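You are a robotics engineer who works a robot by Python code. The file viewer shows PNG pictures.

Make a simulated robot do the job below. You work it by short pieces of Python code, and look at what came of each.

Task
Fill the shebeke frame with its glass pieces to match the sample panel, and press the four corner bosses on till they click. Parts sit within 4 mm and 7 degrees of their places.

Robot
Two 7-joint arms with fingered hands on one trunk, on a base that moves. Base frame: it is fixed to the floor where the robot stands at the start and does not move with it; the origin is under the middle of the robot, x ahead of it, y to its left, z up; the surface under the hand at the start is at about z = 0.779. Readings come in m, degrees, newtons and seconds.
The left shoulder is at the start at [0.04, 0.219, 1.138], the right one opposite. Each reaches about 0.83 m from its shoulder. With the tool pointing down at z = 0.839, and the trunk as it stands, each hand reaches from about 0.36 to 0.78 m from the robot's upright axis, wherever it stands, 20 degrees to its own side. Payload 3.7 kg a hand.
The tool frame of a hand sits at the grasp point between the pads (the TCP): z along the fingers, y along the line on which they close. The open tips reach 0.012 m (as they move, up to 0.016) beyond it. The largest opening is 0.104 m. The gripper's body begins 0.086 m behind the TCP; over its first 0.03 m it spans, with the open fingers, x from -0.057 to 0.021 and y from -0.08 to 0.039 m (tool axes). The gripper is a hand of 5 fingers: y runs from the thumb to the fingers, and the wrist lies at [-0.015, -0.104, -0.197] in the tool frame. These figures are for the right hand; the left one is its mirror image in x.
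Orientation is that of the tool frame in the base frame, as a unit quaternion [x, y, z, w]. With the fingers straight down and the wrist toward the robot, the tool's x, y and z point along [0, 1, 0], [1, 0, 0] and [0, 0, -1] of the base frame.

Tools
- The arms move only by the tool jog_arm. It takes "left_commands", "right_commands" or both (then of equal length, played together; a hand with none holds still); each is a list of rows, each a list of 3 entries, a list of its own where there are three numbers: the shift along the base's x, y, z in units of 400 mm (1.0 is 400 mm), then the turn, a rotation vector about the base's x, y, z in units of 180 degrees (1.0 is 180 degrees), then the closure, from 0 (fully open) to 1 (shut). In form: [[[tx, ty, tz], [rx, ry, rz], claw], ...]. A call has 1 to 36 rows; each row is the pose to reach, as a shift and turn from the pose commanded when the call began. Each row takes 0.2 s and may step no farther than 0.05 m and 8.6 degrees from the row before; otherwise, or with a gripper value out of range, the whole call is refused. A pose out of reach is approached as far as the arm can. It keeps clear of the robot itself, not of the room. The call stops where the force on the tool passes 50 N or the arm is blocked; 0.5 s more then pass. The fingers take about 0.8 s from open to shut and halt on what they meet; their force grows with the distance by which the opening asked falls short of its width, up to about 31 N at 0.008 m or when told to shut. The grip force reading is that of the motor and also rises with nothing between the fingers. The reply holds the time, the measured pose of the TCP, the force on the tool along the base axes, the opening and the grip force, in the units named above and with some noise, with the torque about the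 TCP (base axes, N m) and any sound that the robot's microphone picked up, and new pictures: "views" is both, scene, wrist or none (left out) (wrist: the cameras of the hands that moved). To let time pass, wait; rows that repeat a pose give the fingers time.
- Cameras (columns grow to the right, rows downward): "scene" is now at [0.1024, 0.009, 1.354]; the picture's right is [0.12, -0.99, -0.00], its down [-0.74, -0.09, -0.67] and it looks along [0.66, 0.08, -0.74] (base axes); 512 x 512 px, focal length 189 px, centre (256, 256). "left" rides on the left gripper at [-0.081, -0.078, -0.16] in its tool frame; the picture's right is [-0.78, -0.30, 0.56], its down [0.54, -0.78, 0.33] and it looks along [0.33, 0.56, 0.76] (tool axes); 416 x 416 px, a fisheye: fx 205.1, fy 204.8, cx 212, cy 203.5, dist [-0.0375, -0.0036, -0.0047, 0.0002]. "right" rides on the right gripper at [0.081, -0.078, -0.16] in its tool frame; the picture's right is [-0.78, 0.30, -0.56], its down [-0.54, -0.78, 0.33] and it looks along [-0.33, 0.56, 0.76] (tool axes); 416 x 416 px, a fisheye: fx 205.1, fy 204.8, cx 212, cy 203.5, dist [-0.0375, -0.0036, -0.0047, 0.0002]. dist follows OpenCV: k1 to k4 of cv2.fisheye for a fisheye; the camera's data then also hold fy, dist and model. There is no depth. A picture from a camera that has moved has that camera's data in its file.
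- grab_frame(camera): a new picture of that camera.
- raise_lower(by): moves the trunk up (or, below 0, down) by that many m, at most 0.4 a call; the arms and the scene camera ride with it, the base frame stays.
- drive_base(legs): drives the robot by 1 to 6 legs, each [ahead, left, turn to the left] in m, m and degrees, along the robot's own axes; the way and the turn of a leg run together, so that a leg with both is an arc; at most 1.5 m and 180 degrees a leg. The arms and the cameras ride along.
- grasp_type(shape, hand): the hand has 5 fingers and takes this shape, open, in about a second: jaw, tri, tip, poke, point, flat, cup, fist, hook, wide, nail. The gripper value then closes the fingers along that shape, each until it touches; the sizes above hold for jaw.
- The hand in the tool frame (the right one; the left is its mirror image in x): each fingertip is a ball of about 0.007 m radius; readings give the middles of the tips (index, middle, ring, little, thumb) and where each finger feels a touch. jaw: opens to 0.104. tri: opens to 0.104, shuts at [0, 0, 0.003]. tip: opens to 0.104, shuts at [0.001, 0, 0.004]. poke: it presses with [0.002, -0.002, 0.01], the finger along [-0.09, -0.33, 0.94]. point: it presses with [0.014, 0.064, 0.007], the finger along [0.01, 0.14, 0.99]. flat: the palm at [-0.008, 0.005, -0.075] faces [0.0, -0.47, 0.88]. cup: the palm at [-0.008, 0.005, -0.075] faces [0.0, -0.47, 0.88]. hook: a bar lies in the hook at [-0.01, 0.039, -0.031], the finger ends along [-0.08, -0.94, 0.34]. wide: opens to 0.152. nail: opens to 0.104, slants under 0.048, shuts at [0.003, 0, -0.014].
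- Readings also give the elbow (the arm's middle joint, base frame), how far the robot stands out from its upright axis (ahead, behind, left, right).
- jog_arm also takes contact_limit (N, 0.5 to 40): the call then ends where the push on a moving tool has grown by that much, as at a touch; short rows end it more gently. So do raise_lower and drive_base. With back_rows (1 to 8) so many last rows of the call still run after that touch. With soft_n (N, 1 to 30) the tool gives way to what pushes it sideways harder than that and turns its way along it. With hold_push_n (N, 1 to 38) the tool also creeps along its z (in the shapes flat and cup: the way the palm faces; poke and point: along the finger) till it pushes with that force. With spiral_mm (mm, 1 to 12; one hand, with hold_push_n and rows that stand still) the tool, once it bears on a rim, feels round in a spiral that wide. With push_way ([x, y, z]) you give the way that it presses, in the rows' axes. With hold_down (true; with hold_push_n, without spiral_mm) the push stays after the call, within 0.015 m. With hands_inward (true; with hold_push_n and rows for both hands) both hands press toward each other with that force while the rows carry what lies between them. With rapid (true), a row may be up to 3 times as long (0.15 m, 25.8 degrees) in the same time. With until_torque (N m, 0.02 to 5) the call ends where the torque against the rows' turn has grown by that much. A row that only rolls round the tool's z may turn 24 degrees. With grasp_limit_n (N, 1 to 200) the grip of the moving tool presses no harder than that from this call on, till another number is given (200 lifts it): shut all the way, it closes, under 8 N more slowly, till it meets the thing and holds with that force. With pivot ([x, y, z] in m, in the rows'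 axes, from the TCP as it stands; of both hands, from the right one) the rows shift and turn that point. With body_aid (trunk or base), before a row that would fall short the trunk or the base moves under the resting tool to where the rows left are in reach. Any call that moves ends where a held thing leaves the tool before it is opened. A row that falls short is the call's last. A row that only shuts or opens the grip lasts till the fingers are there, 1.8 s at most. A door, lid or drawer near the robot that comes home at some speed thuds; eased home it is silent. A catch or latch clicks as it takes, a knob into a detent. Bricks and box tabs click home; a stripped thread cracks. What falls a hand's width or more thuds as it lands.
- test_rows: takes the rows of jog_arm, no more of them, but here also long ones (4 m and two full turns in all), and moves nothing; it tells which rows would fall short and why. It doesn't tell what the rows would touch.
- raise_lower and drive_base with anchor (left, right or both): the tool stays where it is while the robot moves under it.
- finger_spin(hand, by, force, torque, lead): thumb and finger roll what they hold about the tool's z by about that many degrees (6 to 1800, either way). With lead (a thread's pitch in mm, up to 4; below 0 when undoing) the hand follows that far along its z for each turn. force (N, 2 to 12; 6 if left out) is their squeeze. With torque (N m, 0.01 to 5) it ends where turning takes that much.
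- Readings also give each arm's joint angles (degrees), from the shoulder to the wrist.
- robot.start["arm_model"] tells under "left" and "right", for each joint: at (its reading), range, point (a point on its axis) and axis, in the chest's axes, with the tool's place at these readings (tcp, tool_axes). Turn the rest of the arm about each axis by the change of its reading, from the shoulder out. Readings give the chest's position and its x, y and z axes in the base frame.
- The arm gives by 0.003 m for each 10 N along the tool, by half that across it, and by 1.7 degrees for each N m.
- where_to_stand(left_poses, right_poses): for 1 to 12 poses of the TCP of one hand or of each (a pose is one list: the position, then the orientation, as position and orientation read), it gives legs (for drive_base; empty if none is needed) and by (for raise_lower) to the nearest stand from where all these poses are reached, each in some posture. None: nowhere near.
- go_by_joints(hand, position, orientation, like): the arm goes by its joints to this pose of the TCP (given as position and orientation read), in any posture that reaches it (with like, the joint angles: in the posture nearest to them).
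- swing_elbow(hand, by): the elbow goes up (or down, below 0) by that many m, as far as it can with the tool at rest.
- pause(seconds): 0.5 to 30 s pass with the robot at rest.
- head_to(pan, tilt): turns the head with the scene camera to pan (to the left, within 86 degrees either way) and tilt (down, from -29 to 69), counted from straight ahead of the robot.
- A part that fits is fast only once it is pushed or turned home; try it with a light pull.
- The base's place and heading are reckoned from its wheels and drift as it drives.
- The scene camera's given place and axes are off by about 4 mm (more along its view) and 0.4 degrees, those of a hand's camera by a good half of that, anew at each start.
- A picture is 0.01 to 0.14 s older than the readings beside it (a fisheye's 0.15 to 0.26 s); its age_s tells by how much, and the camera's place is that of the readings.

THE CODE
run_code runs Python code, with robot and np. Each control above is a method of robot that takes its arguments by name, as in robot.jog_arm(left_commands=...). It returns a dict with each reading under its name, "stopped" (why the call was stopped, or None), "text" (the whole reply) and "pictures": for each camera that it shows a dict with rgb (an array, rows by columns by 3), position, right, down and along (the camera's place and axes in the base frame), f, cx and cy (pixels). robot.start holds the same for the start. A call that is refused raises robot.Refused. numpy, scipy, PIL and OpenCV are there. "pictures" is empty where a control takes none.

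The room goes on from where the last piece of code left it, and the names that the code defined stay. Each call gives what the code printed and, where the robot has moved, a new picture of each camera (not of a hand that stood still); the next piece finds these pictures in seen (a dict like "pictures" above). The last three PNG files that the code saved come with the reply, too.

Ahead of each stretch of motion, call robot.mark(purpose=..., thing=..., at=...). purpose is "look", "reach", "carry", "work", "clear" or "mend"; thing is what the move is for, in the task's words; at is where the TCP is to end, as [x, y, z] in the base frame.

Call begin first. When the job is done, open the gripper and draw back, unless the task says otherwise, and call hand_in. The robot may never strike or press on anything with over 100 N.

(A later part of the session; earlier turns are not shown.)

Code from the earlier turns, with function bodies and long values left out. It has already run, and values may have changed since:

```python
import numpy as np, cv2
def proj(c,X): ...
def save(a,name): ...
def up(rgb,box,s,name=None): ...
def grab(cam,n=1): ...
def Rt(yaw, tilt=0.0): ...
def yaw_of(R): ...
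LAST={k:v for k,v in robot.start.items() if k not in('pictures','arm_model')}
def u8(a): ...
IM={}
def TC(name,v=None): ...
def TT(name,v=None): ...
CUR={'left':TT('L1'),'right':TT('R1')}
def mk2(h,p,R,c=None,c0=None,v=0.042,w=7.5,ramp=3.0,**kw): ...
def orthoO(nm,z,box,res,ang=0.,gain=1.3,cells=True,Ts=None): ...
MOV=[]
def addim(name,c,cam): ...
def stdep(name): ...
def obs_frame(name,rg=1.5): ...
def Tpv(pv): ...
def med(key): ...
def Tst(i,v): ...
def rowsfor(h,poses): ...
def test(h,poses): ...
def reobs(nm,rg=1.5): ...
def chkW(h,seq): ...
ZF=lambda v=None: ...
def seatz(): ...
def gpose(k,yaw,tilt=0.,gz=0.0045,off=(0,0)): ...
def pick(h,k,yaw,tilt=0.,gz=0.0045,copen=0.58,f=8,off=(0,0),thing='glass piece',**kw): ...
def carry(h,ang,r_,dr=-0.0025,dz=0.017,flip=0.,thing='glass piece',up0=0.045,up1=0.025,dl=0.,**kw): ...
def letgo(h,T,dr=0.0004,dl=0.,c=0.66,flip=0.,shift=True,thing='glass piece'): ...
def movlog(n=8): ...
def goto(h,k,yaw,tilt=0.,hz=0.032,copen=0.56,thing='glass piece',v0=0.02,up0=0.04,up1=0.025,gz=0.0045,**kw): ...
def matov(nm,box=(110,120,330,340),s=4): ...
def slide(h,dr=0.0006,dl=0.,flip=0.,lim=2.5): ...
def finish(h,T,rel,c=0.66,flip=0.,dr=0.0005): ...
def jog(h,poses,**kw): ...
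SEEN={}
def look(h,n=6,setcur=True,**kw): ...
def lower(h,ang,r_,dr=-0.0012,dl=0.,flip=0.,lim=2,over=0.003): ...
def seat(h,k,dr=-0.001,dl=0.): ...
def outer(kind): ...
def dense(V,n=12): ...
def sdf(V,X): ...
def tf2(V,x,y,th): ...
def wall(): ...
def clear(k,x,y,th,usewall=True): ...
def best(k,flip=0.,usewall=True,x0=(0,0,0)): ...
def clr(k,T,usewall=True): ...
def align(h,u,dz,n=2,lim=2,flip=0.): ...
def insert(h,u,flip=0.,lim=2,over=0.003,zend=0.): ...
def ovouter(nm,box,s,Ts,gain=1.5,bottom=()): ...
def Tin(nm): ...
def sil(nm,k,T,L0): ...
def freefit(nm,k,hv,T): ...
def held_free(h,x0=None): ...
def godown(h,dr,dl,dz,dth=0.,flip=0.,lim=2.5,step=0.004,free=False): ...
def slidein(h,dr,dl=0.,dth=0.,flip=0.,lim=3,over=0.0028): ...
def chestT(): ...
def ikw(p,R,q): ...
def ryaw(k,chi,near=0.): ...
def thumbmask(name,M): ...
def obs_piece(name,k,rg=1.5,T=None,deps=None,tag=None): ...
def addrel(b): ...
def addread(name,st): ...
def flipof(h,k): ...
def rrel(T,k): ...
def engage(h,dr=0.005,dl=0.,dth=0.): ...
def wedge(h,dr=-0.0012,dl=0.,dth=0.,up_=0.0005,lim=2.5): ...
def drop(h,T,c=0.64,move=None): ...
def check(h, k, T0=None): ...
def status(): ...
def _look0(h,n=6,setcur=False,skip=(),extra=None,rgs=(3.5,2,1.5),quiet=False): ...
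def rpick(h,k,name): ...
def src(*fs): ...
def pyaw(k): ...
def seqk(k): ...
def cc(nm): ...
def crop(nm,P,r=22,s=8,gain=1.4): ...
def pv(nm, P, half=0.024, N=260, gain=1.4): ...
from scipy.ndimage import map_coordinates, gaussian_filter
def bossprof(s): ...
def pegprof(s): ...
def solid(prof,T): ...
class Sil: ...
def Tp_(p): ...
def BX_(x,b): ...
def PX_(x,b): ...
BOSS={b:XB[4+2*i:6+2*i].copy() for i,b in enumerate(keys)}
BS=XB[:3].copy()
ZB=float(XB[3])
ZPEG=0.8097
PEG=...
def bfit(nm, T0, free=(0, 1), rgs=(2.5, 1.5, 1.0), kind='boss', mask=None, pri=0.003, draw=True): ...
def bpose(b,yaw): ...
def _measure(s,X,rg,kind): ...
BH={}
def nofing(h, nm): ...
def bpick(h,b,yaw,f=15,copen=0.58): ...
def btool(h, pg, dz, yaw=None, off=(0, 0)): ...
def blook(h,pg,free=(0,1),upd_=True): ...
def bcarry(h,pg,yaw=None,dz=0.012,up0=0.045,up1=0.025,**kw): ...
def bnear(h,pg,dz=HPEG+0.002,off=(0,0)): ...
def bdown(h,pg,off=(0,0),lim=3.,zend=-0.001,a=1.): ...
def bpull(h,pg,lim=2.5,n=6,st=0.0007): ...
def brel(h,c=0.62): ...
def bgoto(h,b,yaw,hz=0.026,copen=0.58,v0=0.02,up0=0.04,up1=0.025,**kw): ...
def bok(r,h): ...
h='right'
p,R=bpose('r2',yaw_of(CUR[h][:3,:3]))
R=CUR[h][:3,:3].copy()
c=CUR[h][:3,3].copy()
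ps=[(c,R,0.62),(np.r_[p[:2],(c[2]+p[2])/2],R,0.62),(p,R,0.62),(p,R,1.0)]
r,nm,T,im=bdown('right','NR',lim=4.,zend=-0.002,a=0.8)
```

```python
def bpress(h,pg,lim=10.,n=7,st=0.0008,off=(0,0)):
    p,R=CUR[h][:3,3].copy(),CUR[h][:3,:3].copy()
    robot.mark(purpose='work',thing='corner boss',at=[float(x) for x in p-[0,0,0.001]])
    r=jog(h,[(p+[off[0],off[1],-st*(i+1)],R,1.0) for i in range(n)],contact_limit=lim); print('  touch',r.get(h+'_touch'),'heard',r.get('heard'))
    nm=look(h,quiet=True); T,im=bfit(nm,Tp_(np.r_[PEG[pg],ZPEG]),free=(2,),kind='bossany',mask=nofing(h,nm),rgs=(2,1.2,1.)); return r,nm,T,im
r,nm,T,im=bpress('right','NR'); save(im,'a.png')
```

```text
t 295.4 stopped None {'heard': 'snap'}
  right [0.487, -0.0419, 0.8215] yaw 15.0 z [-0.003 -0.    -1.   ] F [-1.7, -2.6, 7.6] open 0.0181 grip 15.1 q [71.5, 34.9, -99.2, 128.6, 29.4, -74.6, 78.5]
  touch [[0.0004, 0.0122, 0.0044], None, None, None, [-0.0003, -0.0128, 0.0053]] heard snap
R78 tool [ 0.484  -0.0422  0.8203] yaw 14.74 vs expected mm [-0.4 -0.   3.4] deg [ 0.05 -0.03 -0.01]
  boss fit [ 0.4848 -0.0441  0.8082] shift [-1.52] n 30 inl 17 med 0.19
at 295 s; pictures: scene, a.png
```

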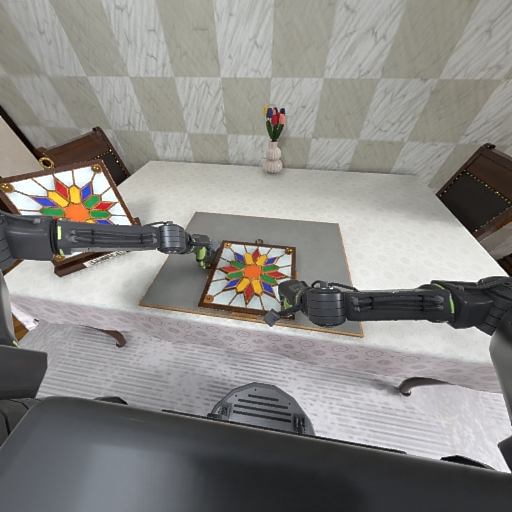

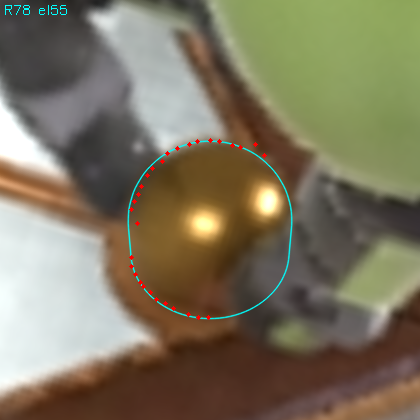

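```python
r,nm,T,im=bpull('right','NR',lim=10.,n=9,st=0.0008); save(im,'a.png')
```

```text
t 297.7 stopped None {}
  right [0.4875, -0.0412, 0.8258] yaw 15.1 z [ 0.  0. -1.] F [-2.2, 0.5, -0.3] open 0.0175 grip 5.3 q [72.0, 35.0, -98.6, 129.0, 30.2, -75.0, 78.3]
  before [-1.7, -2.6, 7.6] touch [[-0.0002, 0.0086, 0.0054], None, None, None, [-0.0004, -0.011, 0.0045]] None
R79 tool [ 0.4847 -0.0418  0.8254] yaw 14.82 vs expected mm [ 0.6  0.4 -1.1] deg [-0.01 -0.01  0.07]
  boss fit [ 0.4848 -0.0441  0.8084] shift [-1.28] n 23 inl 15 med 0.25
at 298 s; pictures: scene, right, a.png
```

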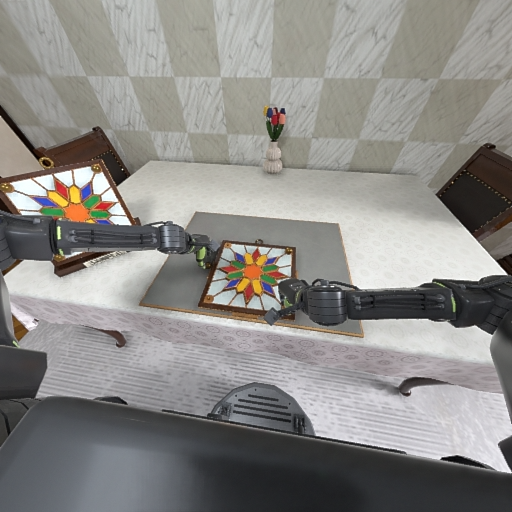

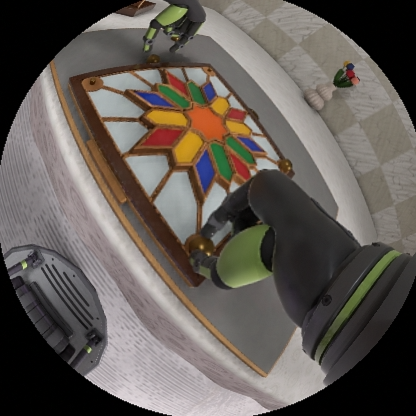

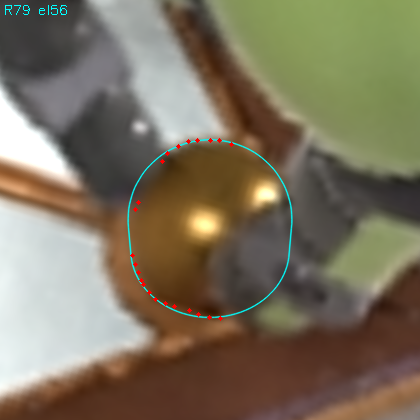

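```python
h='right'; r=brel(h)
p=np.array([0.47,-0.21,0.94]); R=Rt(10,0); ps=mk2(h,p,R,0.3,v0=0.025,up0=0.04,up1=0.); tx=test(h,ps); print(tx)
if tx.startswith('every'):
    robot.mark(purpose='clear',thing='corner boss',at=[float(x) for x in p]); jog(h,ps); nmr=look(h,quiet=True)
    for pg in ('FR','NR'): T,im=bfit(nmr,Tp_(np.r_[PEG[pg],ZPEG-0.001]),free=(2,),kind='bossany',rgs=(2,1.2,1.)); save(im,pg+'.png')
```

```text
t 299.2 stopped None {}
  right [0.4879, -0.0414, 0.8254] yaw 15.0 z [ 0.  0. -1.] F [-0.4, 0.5, -0.2] open 0.0418 grip 0.1 q [72.0, 35.0, -98.7, 129.0, 30.1, -75.0, 78.3]
  touch None None
every row is in reach
t 301.5 stopped None {}
  right [0.4721, -0.2083, 0.9409] yaw 10.3 z [ 0.004  0.002 -1.   ] F [0.2, 0.6, 0.1] open 0.0693 grip 0.1 q [85.2, 71.9, -86.1, 138.4, 59.9, -65.9, 52.7]
R80 tool [ 0.4704 -0.2089  0.9395] yaw 10.24 vs expected mm [ 0.4  1.1 -0.5] deg [ 0.09 -0.05  0.24]
  boss fit [ 0.7245 -0.0894  0.8097] shift [0.98] n 23 inl 11 med 0.37
  boss fit [ 0.4848 -0.0441  0.8096] shift [0.86] n 40 inl 31 med 0.13
at 302 s; pictures: scene, right, FR.png, NR.png
```

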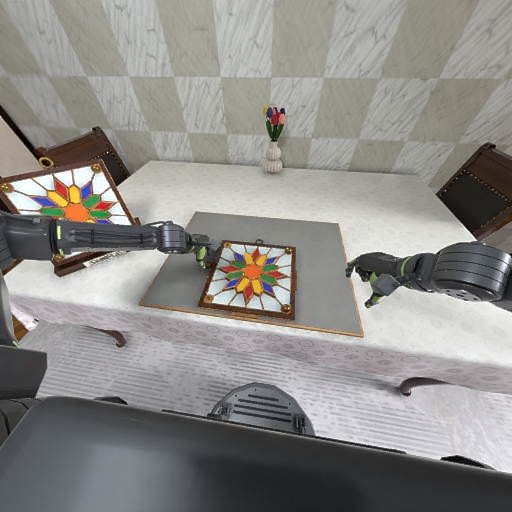

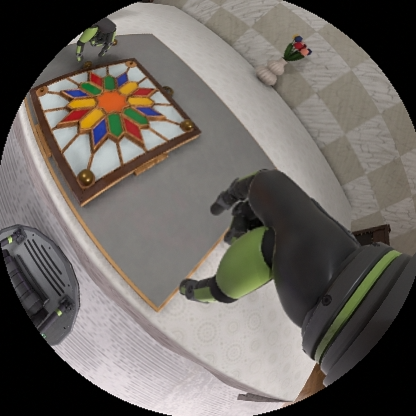

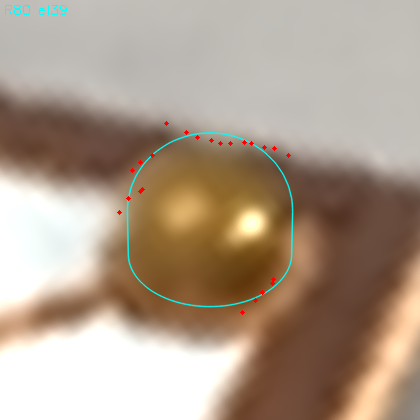

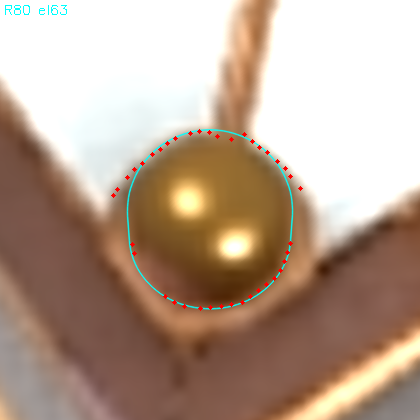

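```python
BG=0.0126; BOSS['l1']=np.array([0.6775,0.2212])
print(chkW('left',[(np.r_[PEG['NL'],z],Rt(-10.7,0)) for z in (0.87,0.84,0.818)]))
r,nm,im=bpick('left','l1',-10.7); ok=bok(r,'left'); print(ok); ims=[im]
save(np.hstack(ims),'a.png')
```

```text
every row is in reach
   Bf shifted by [-0.38  0.61  0.34] n 75
L66 tool [0.6784 0.2203 0.8284] yaw -10.75 vs expected mm [-0.2 -0.6 -1.6] deg [ 0.14 -0.   -0.02]
t 304.2 stopped None {}
  left [0.6798, 0.2212, 0.8035] yaw -10.7 z [ 0.003  0.005 -1.   ] F [-0.1, -0.5, -0.4] open 0.0215 grip 16.1 q [93.5, 52.8, -122.3, 104.8, 41.4, -44.7, 78.5]
  touch [[0.0011, 0.0109, 0.0021], None, None, None, [0.0012, -0.0137, 0.0037]] tips [-0.0002, 0.0152, 0.0025] [0.0, -0.0177, 0.0027]
L67 tool [0.6783 0.2205 0.8029] yaw -10.77 vs expected mm [-0.2 -0.5 -0.6] deg [ 0.3  -0.03 -0.07]
  boss fit [0.6771 0.2208 0.7908] shift [-0.39 -0.44] n 31 inl 19 med 0.31
  boss in tool mm [-0.1 -1.2 12. ]
True
at 304 s; pictures: scene, left, a.png
```

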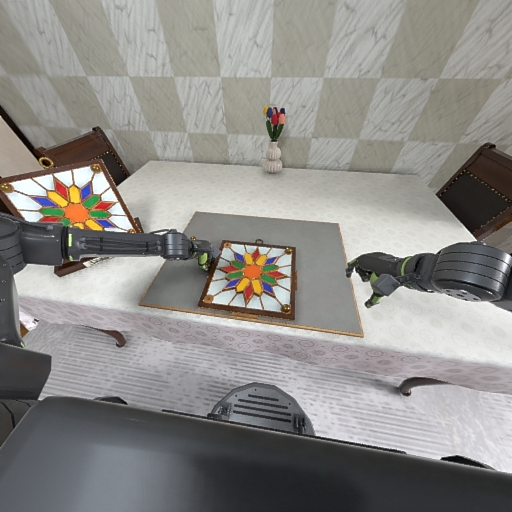

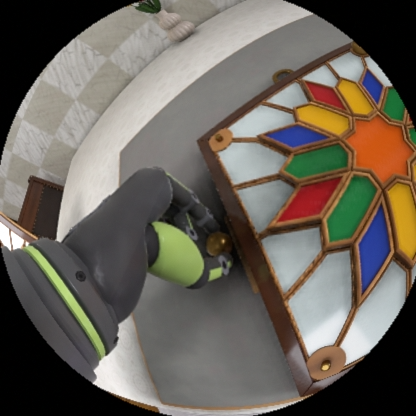

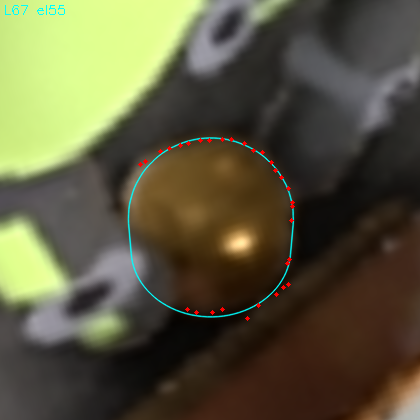

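```python
nm,T,im=bcarry('left','NL',dz=0.011,up0=0.05)
if nm: save(im,'a.png')
```

```text
t 306.7 stopped None {}
  left [0.5328, 0.1968, 0.8319] yaw -10.7 z [ 0.003  0.005 -1.   ] F [0.5, 0.5, -0.4] open 0.0185 grip 13.9 q [95.7, 59.3, -125.0, 137.5, 28.5, -67.1, 96.2]
  touch [[0.0008, 0.01, 0.0025], None, None, None, [0.0009, -0.0114, 0.0036]]
L68 tool [0.5312 0.1956 0.8319] yaw -10.66 vs expected mm [-0.   0.2 -0.8] deg [ 0.06 -0.03  0.09]
  boss fit [0.5298 0.1968 0.8199] shift [-0.18  1.02] n 24 inl 19 med 0.22
  boss vs peg mm [-0.19  1.19 10.2 ] in tool [ 0.91 -1.54 12.05] axis [-0.001 -0.001  1.   ]
at 307 s; pictures: scene, left, a.png
```

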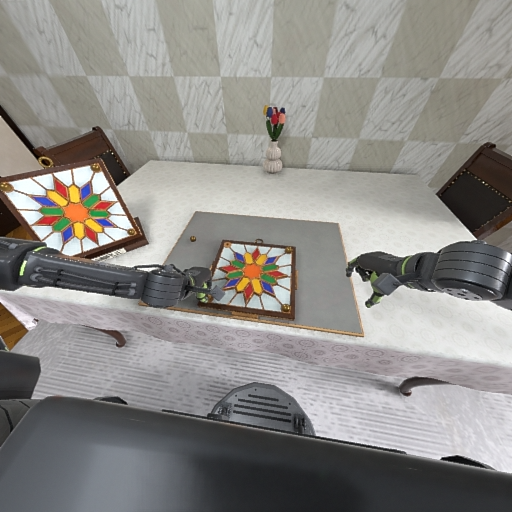

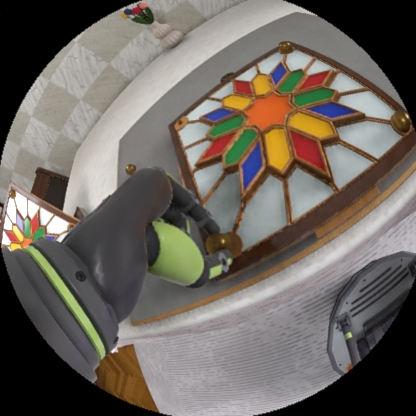

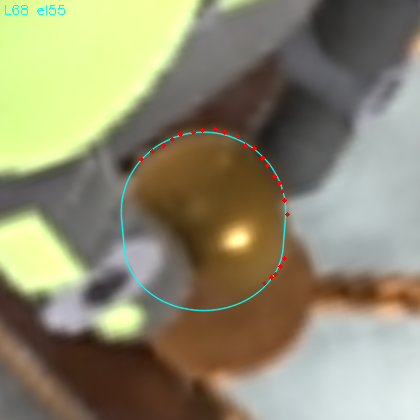

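```python
r,nm,T,im=bdown('left','NL',lim=9.,zend=-0.0052,a=0.8); save(im,'a.png')
```

```text
t 309.0 stopped stopped in row 9 (left hand): the force on the tool changed by as much as w {}
  left [0.5344, 0.1933, 0.8306] yaw -10.7 z [ 0.003  0.005 -1.   ] F [-0.1, -0.6, 4.1] open 0.0175 grip 6.6 q [95.0, 58.8, -124.7, 137.0, 28.1, -67.1, 96.4]
  touch [[0.0015, 0.0101, 0.0045], None, None, None, [0.0025, -0.0128, 0.005]] {}
L69 tool [0.5311 0.1943 0.8298] yaw -10.68 vs expected mm [-0.3 -0.1  6.5] deg [0.18 0.2  0.02]
  boss fit [0.5302 0.1969 0.8177] shift [0.48 1.38] n 25 inl 16 med 0.24
  boss vs peg mm [0.13 1.28 8.04] in tool [ 2.36 -1.32 12.06] axis [ 0.004 -0.003  1.   ]
at 309 s; pictures: scene, left, a.png
```

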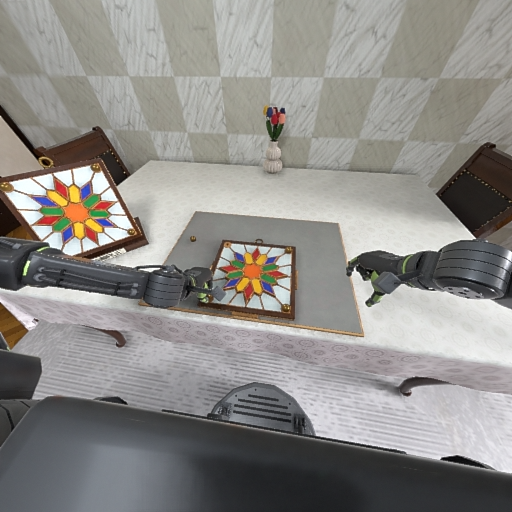

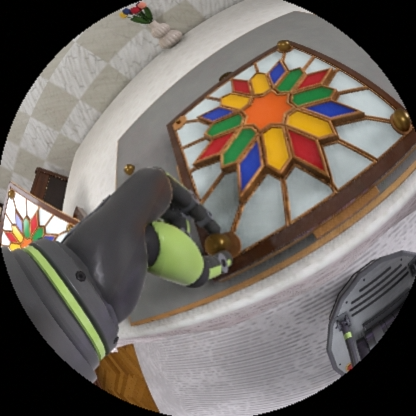

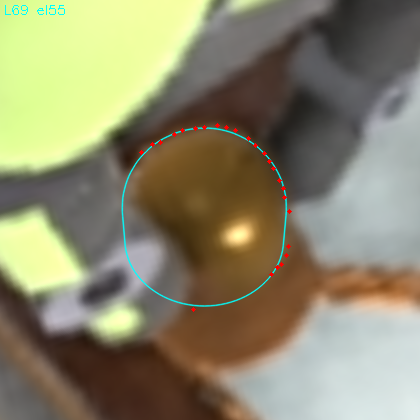

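```python
box=(190,215,255,280)
save(np.hstack([u8(up(IM[n]['rgb'],box,7)*2.0) for n in ('L67','L68','L69')]),'a.png')
for m in MOV[-3:]: print(m['r']['left_fingertips'][0],m['r']['left_fingertips'][4],m['r'].get('left_touch'),m['r']['left_gripper_force'],m['r']['left_ft_force'],m['r']['left_ft_torque'])
print(LAST['left_fingertips'],LAST['left_gripper_force'],LAST['left_opening'],LAST['left_ft_force'],LAST.get('left_touch'))
c=grab('right',6); save(u8(up(c['rgb'],(20,65,80,115),12)*1.3),'b.png')
c=grab('scene',6); save(u8(up(c['rgb'],(180,270,240,320),12)*1.3),'c.png')
```

```text
[-0.0002, 0.0152, 0.0025] [0.0, -0.0177, 0.0027] [[0.0011, 0.0109, 0.0021], None, None, None, [0.0012, -0.0137, 0.0037]] 16.1 [-0.1, -0.5, -0.4] [0.01, 0.0, 0.0]
[-0.0011, 0.0135, 0.0041] [-0.0015, -0.0173, 0.0032] [[0.0008, 0.01, 0.0025], None, None, None, [0.0009, -0.0114, 0.0036]] 13.9 [0.5, 0.5, -0.4] [0.01, -0.02, 0.0]
[-0.0008, 0.0154, 0.0037] [0.0002, -0.0172, 0.003] [[0.0015, 0.0101, 0.0045], None, None, None, [0.0025, -0.0128, 0.005]] 6.6 [-0.1, -0.6, 4.1] [0.01, 0.01, -0.03]
[[-0.0008, 0.0154, 0.0037], [0.0078, -0.0014, -0.0582], [0.0247, -0.0048, -0.0645], [0.0371, -0.0057, -0.0712], [0.0002, -0.0172, 0.003]] 6.6 0.0175 [-0.1, -0.6, 4.1] [[0.0015, 0.0101, 0.0045], None, None, None, [0.0025, -0.0128, 0.005]]
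at 309 s; pictures: a.png, b.png, c.png
```

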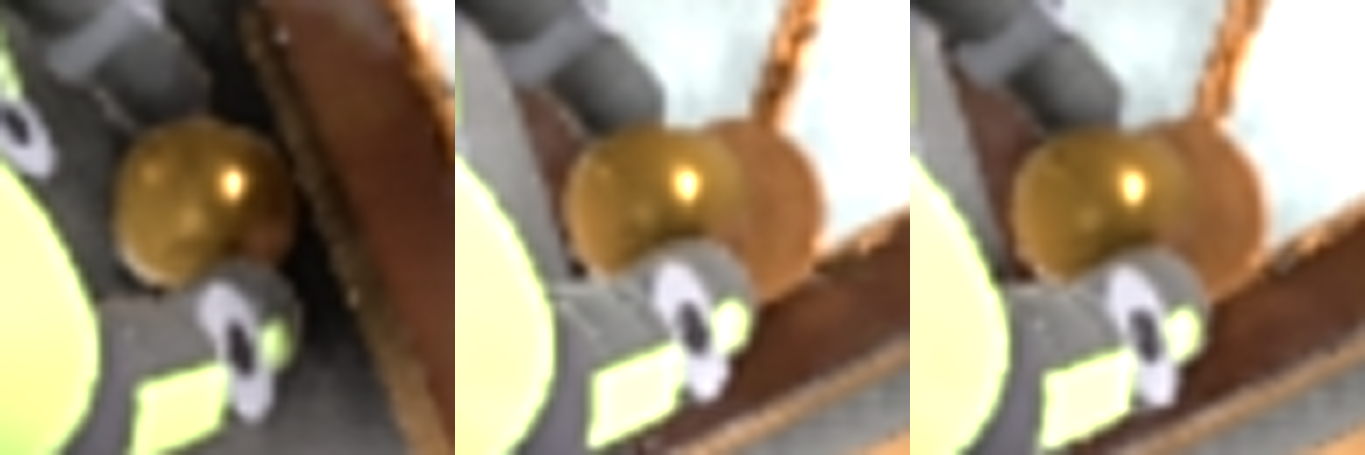

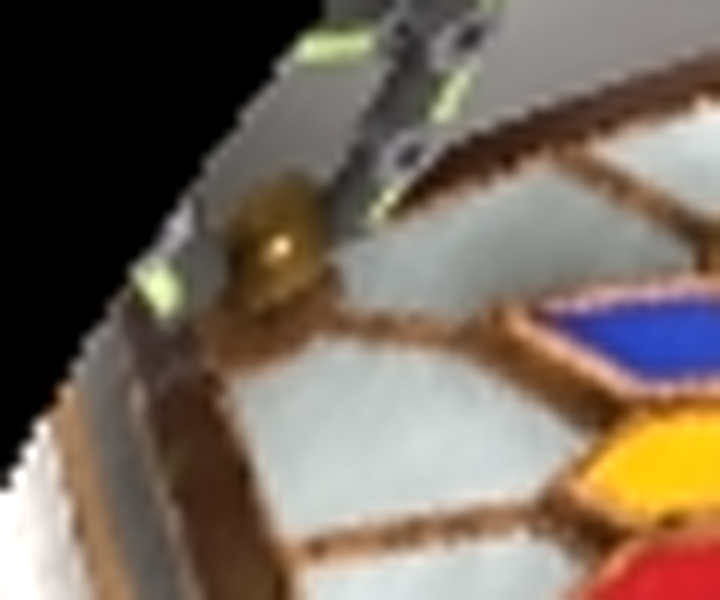

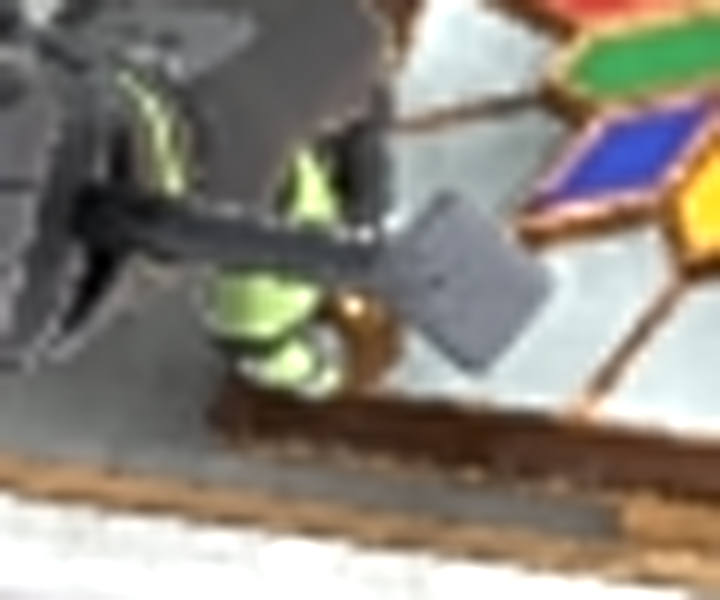

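```python
nl=look('left',n=10,setcur=False,quiet=True); nr=look('right',n=10,setcur=False,quiet=True)
T0=Tp_(np.r_[PEG['NL'],0.816])
def show2(T,names,half=0.024,N=480,gain=1.7):
    out=[]
    for n in names:
        im,topx=pv(n,np.r_[PEG['NL'],0.822],half,N,gain)
        for X,col in ((solid(bossprof(BS),T),(0,255,255)),(solid(np.array([[0.0155,0.]]),Tp_(np.r_[PEG['NL'],ZPEG])),(255,0,255))):
            H=cv2.convexHull(topx(X).astype(np.float32)); cv2.polylines(im,[np.round(H*16).astype(np.int32)],True,col,1,cv2.LINE_AA,4)
        out.append(im)
    return np.hstack(out)
save(np.vstack([show2(T0,[nl,nr]),np.hstack([pv(n,np.r_[PEG['NL'],0.822],0.024,480,1.7)[0] for n in (nl,nr)])]),'a.png')
for fr in ((0,1),(0,1,4),(0,1,3,4)):
    T,im=bfit(nl,T0,free=fr,kind='bossany',mask=nofing('left',nl),rgs=(3,2,1.2,1.),pri=0.004); print((T[:3,3]-np.r_[PEG['NL'],ZPEG])*1e3,T[:3,2].round(3))
    if fr==(0,1): save(im,'b.png')
```

```text
L70 tool [0.5311 0.1943 0.8297] yaw -10.69 vs expected mm [-0.1 -0.  -0. ] deg [0.04 0.05 0.  ]
R81 tool [ 0.4701 -0.2098  0.9406] yaw 10.21 vs expected mm [-0.1 -0.2  0.7] deg [-0.01  0.17  0.09]
  boss fit [0.5313 0.1977 0.816 ] shift [1.28 2.03] n 25 inl 16 med 0.18
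[1.27996191 2.02569843 6.3       ] [0. 0. 1.]
  boss fit [0.5333 0.1977 0.816 ] shift [  3.29   2.03 -14.77] n 23 inl 18 med 0.14
[3.29003515 2.03077733 6.3       ] [-0.255  0.     0.967]
  boss fit [0.5319 0.196  0.816 ] shift [  1.85   0.4  -15.87  -2.67] n 24 inl 20 med 0.12
[1.8456889  0.39862197 6.3       ] [-0.046  0.273  0.961]
at 309 s; pictures: a.png, b.png
```

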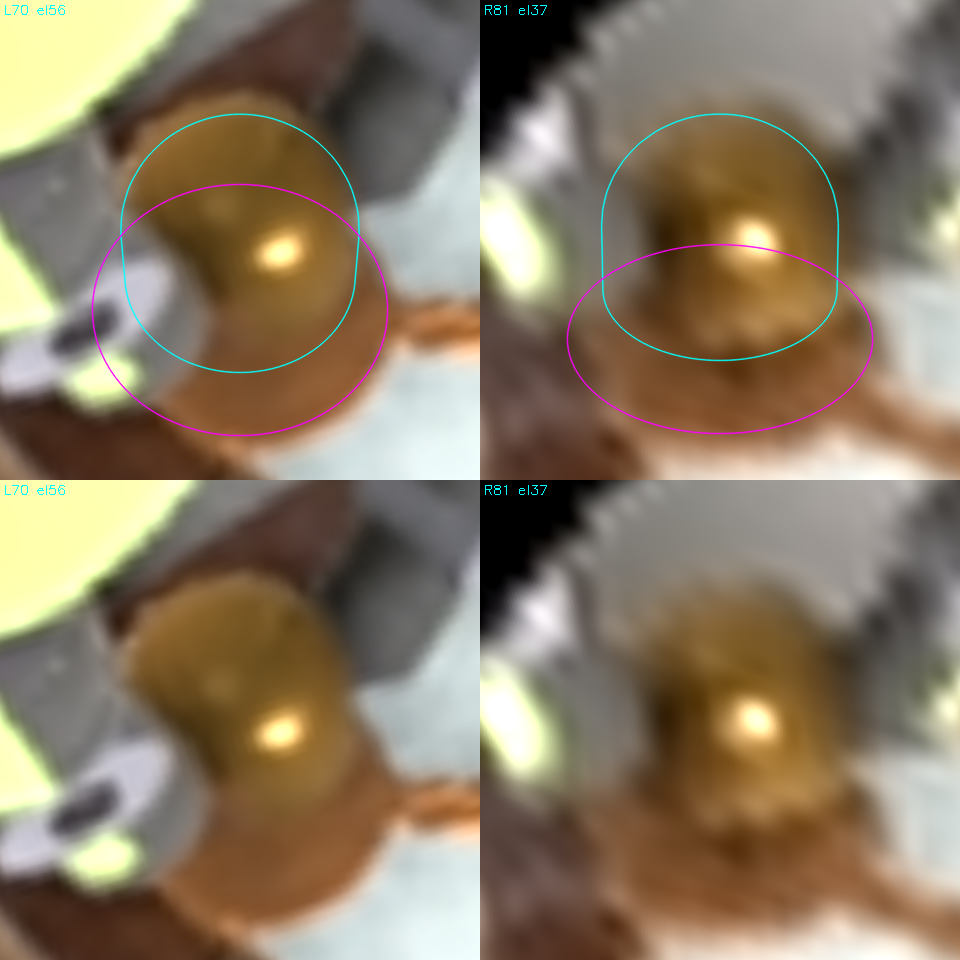

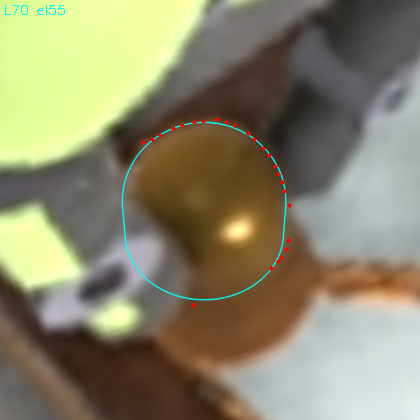

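```python
h='left'
Tb=Tp_(np.r_[PEG['NL']+[0.0014,0.00205],0.816]); BH[h]=np.linalg.inv(TT(nl))@Tb; print((BH[h][:3,3]*1e3).round(1))
CUR[h][:3,3]=TT(nl)[:3,3]; c,R=CUR[h][:3,3].copy(),CUR[h][:3,:3].copy(); d=np.array([-0.0014,-0.00205,0])*1.1
robot.mark(purpose='mend',thing='corner boss',at=[float(x) for x in c+d-[0,0,0.007]])
r=jog(h,[(c+[0,0,0.0024],R,1.0),(c+d*0.6+[0,0,0.0028],R,1.0),(c+d+[0,0,0.0028],R,1.0)]); print(r.get('left_touch'),r['left_fingertips'][0],r['left_fingertips'][4])
nm,T,im=blook(h,'NL',upd_=False); nr=look('right',n=8,setcur=False,quiet=True); save(np.vstack([show2(T,[nm,nr]),np.hstack([pv(n,np.r_[PEG['NL'],0.822],0.024,480,1.7)[0] for n in (nm,nr)])]),'a.png')
```

```text
[ 3.3 -0.2 13.8]
t 310.1 stopped None {}
  left [0.5304, 0.1931, 0.8311] yaw -10.7 z [ 0.003  0.005 -1.   ] F [0.0, -0.8, -0.1] open 0.0165 grip 6.3 q [95.0, 58.8, -124.5, 137.5, 28.3, -67.6, 96.6]
[[0.0001, 0.0103, 0.0041], None, None, None, [0.0013, -0.0111, 0.0036]] [0.0001, 0.0145, 0.0046] [-0.0014, -0.0175, 0.0036]
L71 tool [0.53   0.1928 0.8306] yaw -10.71 vs expected mm [ 0.5  0.8 -1.9] deg [-0.04 -0.13 -0.02]
  boss fit [0.5299 0.1973 0.8169] shift [-0.55  1.1 ] n 24 inl 12 med 0.34
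  boss vs peg mm [-0.18  1.7   7.19] in tool [ 4.31 -0.95 13.77] axis [-0.003  0.001  1.   ]
R82 tool [ 0.4706 -0.2091  0.941 ] yaw 10.20 vs expected mm [0.5 0.6 1.1] deg [-0.05  0.03  0.08]
at 310 s; pictures: scene, a.png
```

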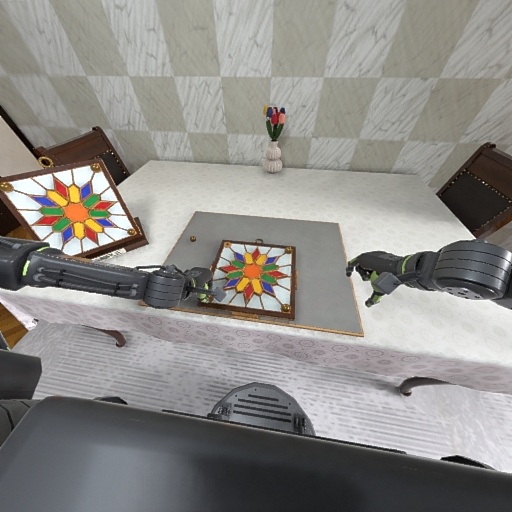

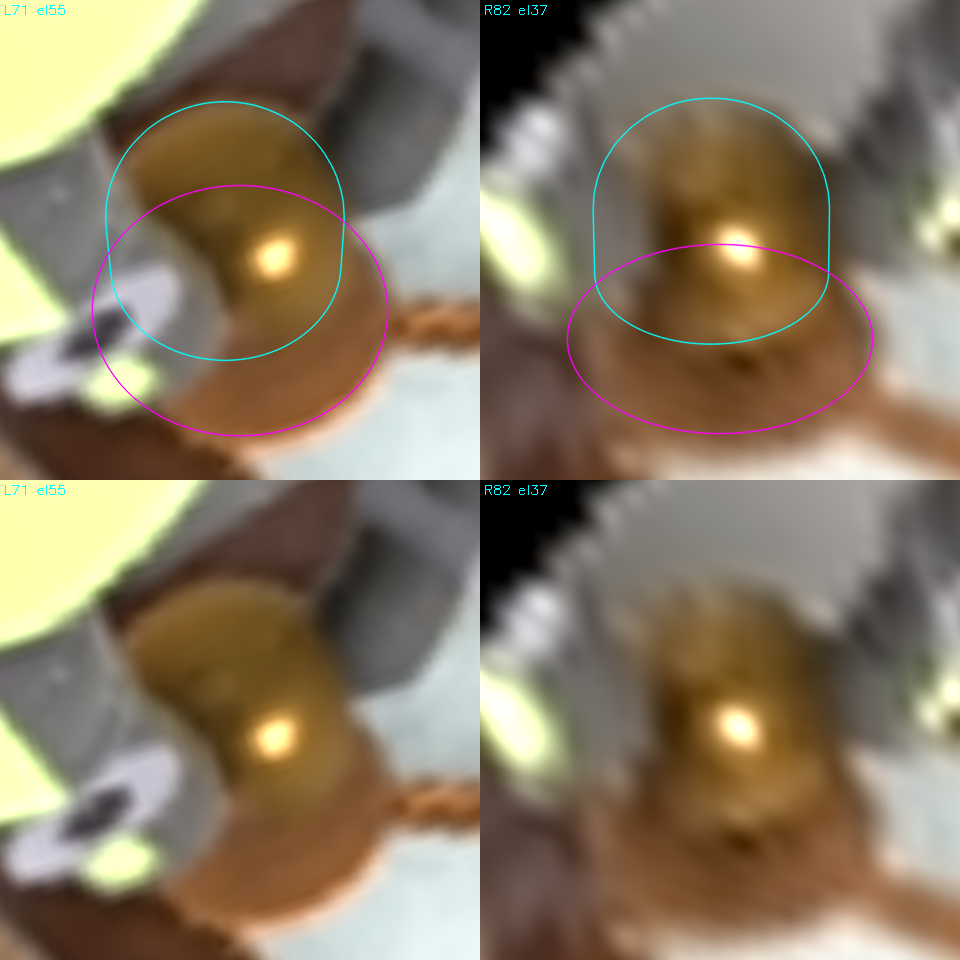

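```python
nl=look('left',n=24,setcur=False,quiet=True); nr=look('right',n=24,setcur=False,quiet=True)
def pvf(nm,P,half=0.02,N=400):
    c=cc(nm); o=TC(nm)[:3,3]; P=np.array(P,float); a=P-o; a/=np.linalg.norm(a); rr=np.cross(a,[0,0,1.]); rr/=np.linalg.norm(rr); dd=np.cross(a,rr)
    g=(np.arange(N)+.5)/N*2*half-half; X=P+g[None,:,None]*rr+g[:,None,None]*dd; u=proj(c,X.reshape(-1,3)).reshape(N,N,2).astype(np.float32)
    return cv2.remap(np.asarray(IM[nm]['rgb'],np.float32),u[...,0],u[...,1],cv2.INTER_CUBIC)
def maps(nm,P,T=None,half=0.02,N=400):
    F=pvf(nm,P,half,N); _,topx=pv(nm,P,half,N)
    a=u8(F*1.8); gr=(F[...,1]-F[...,2])/(np.maximum(F[...,0]-F[...,2],3)); sat=(F[...,0]-F[...,2])/(F[...,0]+1)
    b=cv2.applyColorMap(u8((gr-0.3)/0.55*255),cv2.COLORMAP_TURBO)[...,::-1].copy(); b[sat<0.25]//=4
    L=np.log(F.mean(2)+8); gx=cv2.Sobel(gaussian_filter(L,3),cv2.CV_32F,1,0); gy=cv2.Sobel(gaussian_filter(L,3),cv2.CV_32F,0,1); c_=np.repeat(u8(np.sqrt(np.hypot(gx,gy))*700)[...,None],3,2).copy()
    if T is not None:
        for im in (a,b,c_):
            H=cv2.convexHull(topx(solid(bossprof(BS),T)).astype(np.float32)); cv2.polylines(im,[np.round(H*16).astype(np.int32)],True,(255,255,255) if im is b else (0,255,255),1,cv2.LINE_AA,4)
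    return np.hstack([a,b,c_])
P0=np.r_[PEG['NL'],0.823]; T0=Tp_(np.r_[PEG['NL'],0.816])
save(np.vstack([maps(nl,P0,T0),maps(nr,P0,T0),maps('L68',P0+[0,0,0.003],TT('L68')@np.array([[1,0,0,0.00091],[0,-1,0,-0.00154],[0,0,-1,0.01205],[0,0,0,1.]]))]),'a.png')
print(np.mean([robot.grab_frame(camera='left')['left_fingertips'] for _ in range(12)],0).round(4)[[0,4]] if 'left_fingertips' in robot.grab_frame(camera='left') else robot.grab_frame(camera='left').keys())
```

```text
L72 tool [0.53   0.1928 0.8306] yaw -10.72 vs expected mm [ 0.2  0.3 -0.6] deg [-0.03 -0.04 -0.02]
R83 tool [ 0.4706 -0.2091  0.941 ] yaw 10.20 vs expected mm [0.5 0.6 1.1] deg [-0.05  0.03  0.08]
dict_keys(['stopped', 'text', 'taken', 'pictures'])
at 310 s; pictures: a.png
```

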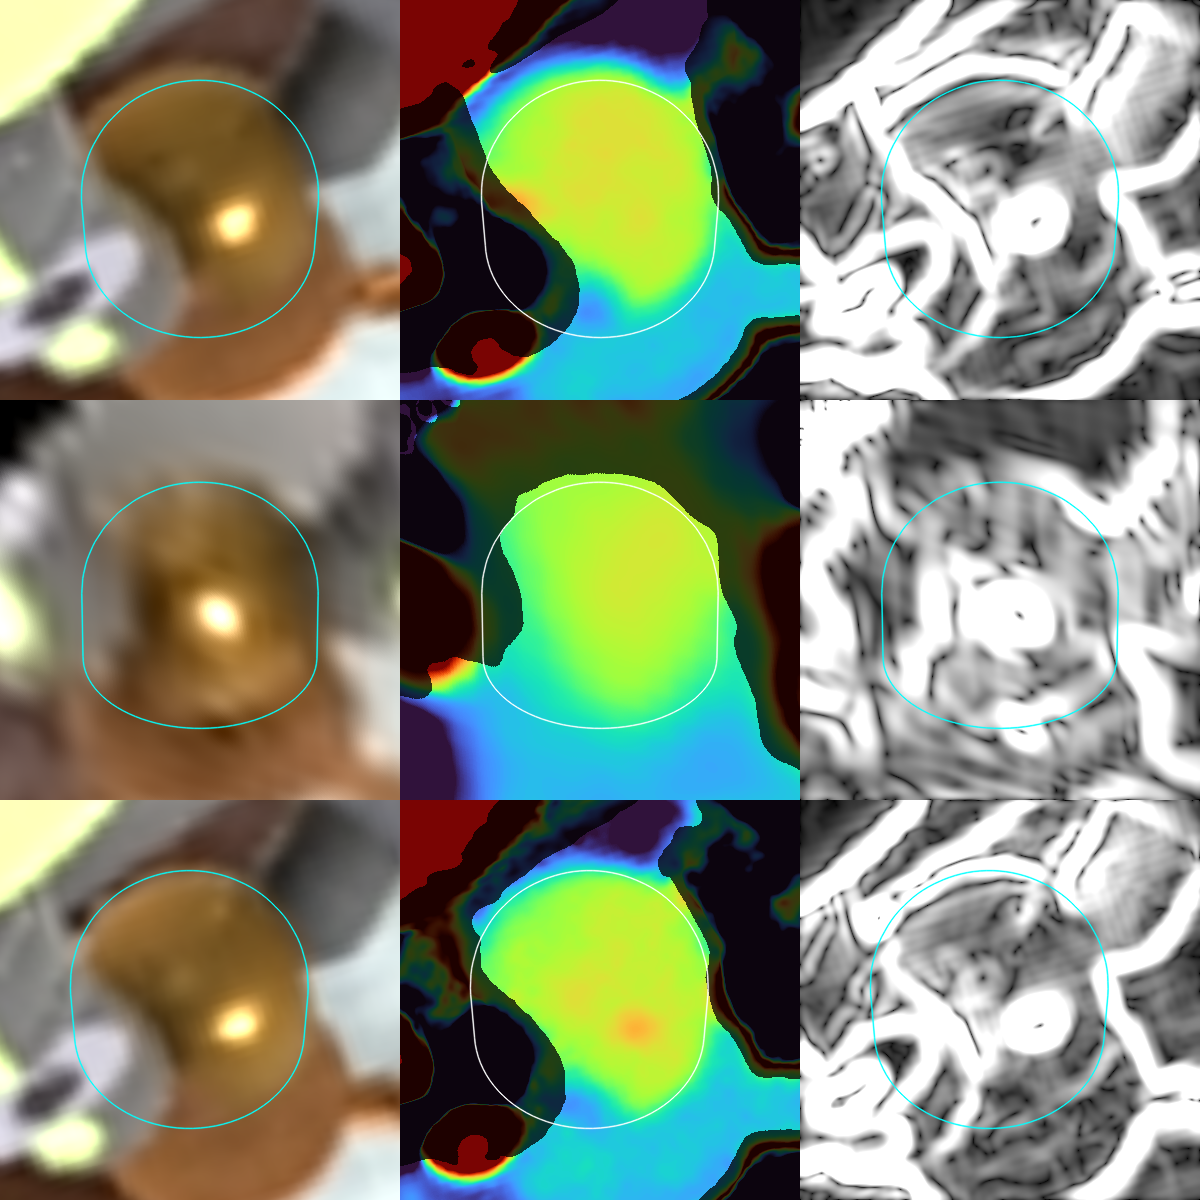

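```python
def Tb_(nm,xyz): return TT(nm)@np.array([[1,0,0,xyz[0]],[0,-1,0,xyz[1]],[0,0,-1,xyz[2]],[0,0,0,1.]])
rows=[]
for nm,xyz in (('R68',(0.00144,-0.00067,0.01376)),('R76',(-0.0016,-0.00089,0.01221)),('L67',(-0.0001,-0.0012,0.012))):
    T=Tb_(nm,xyz); rows.append(maps(nm,T[:3,3]+[0,0,0.007],T))
save(np.vstack(rows),'a.png')
```

```text
at 310 s; pictures: a.png
```

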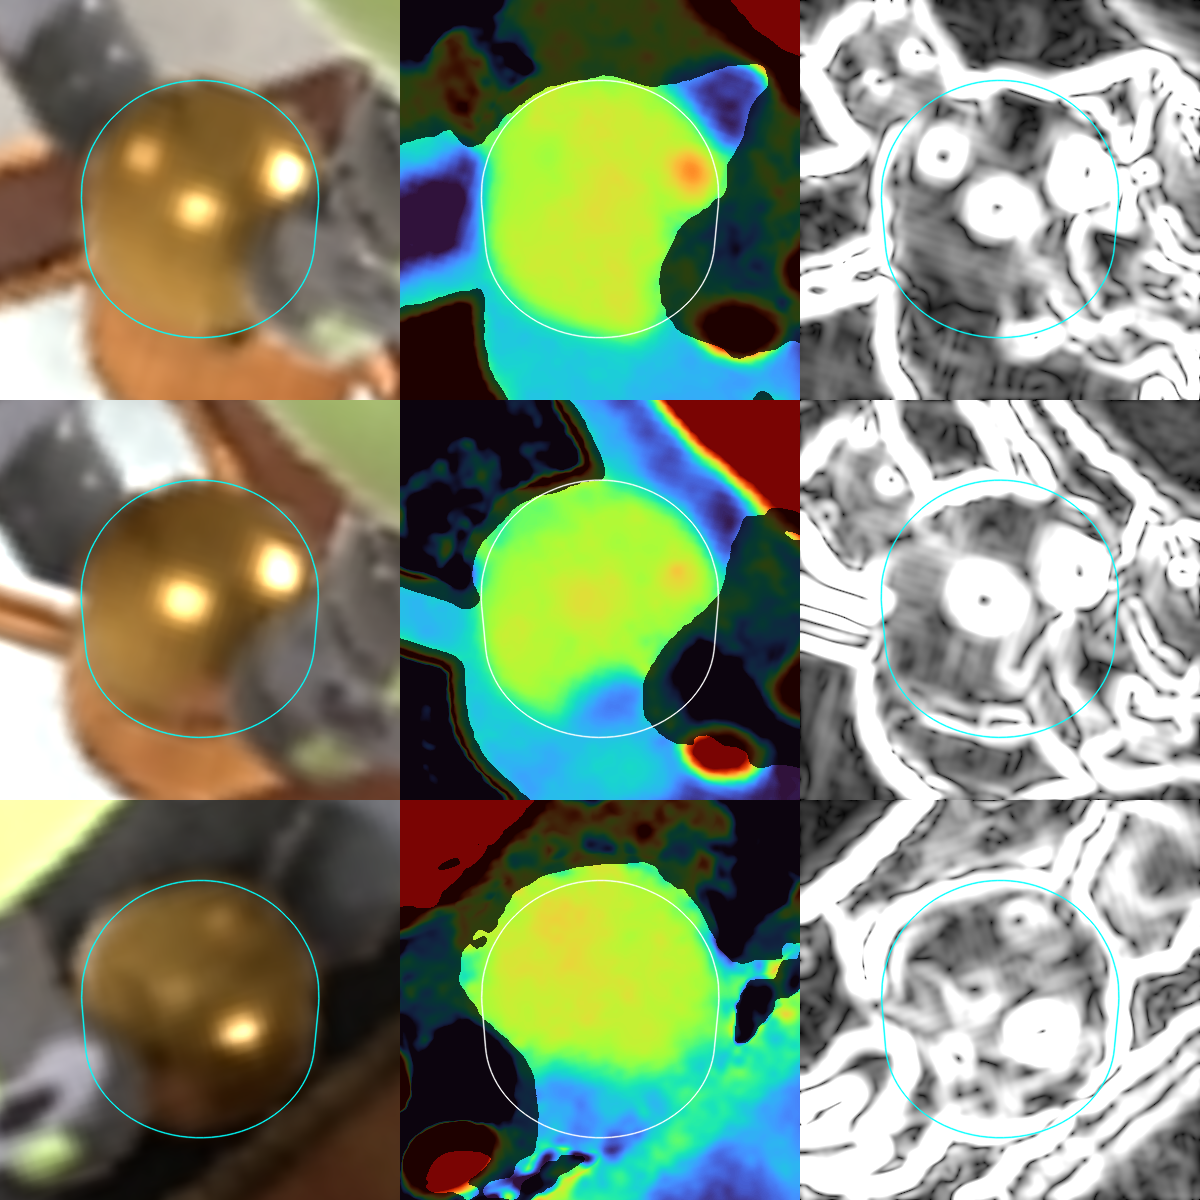

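```python
h='left'; c,R=CUR[h][:3,3].copy(),CUR[h][:3,:3].copy()
robot.mark(purpose='mend',thing='corner boss',at=[float(x) for x in c])
r=jog(h,[(c,R,0.66)]); print(r.get('left_touch'),r['left_fingertips'][0],r['left_fingertips'][4],r.get('heard'))
nl=look('left',n=12,quiet=True); nr=look('right',n=12,setcur=False,quiet=True)
P0=np.r_[PEG['NL']+[0.001,0.003],0.820]
save(np.vstack([maps(nl,P0,T0,0.026),maps(nr,P0,T0,0.026)]),'a.png')
```

```text
t 311.6 stopped None {}
  left [0.5307, 0.1931, 0.8313] yaw -10.7 z [ 0.003  0.005 -1.   ] F [0.7, -0.6, 1.0] open 0.0361 grip 0.0 q [95.1, 58.8, -124.5, 137.5, 28.3, -67.6, 96.6]
None [0.0003, 0.0246, 0.0033] [-0.0001, -0.0261, 0.0033] None
L73 tool [0.53   0.1927 0.831 ] yaw -10.70 vs expected mm [ 0.2  0.1 -0.2] deg [-0.07 -0.13  0.01]
R84 tool [ 0.4706 -0.2092  0.941 ] yaw 10.20 vs expected mm [0.4 0.5 1.1] deg [-0.06  0.02  0.08]
at 312 s; pictures: scene, left, a.png
```

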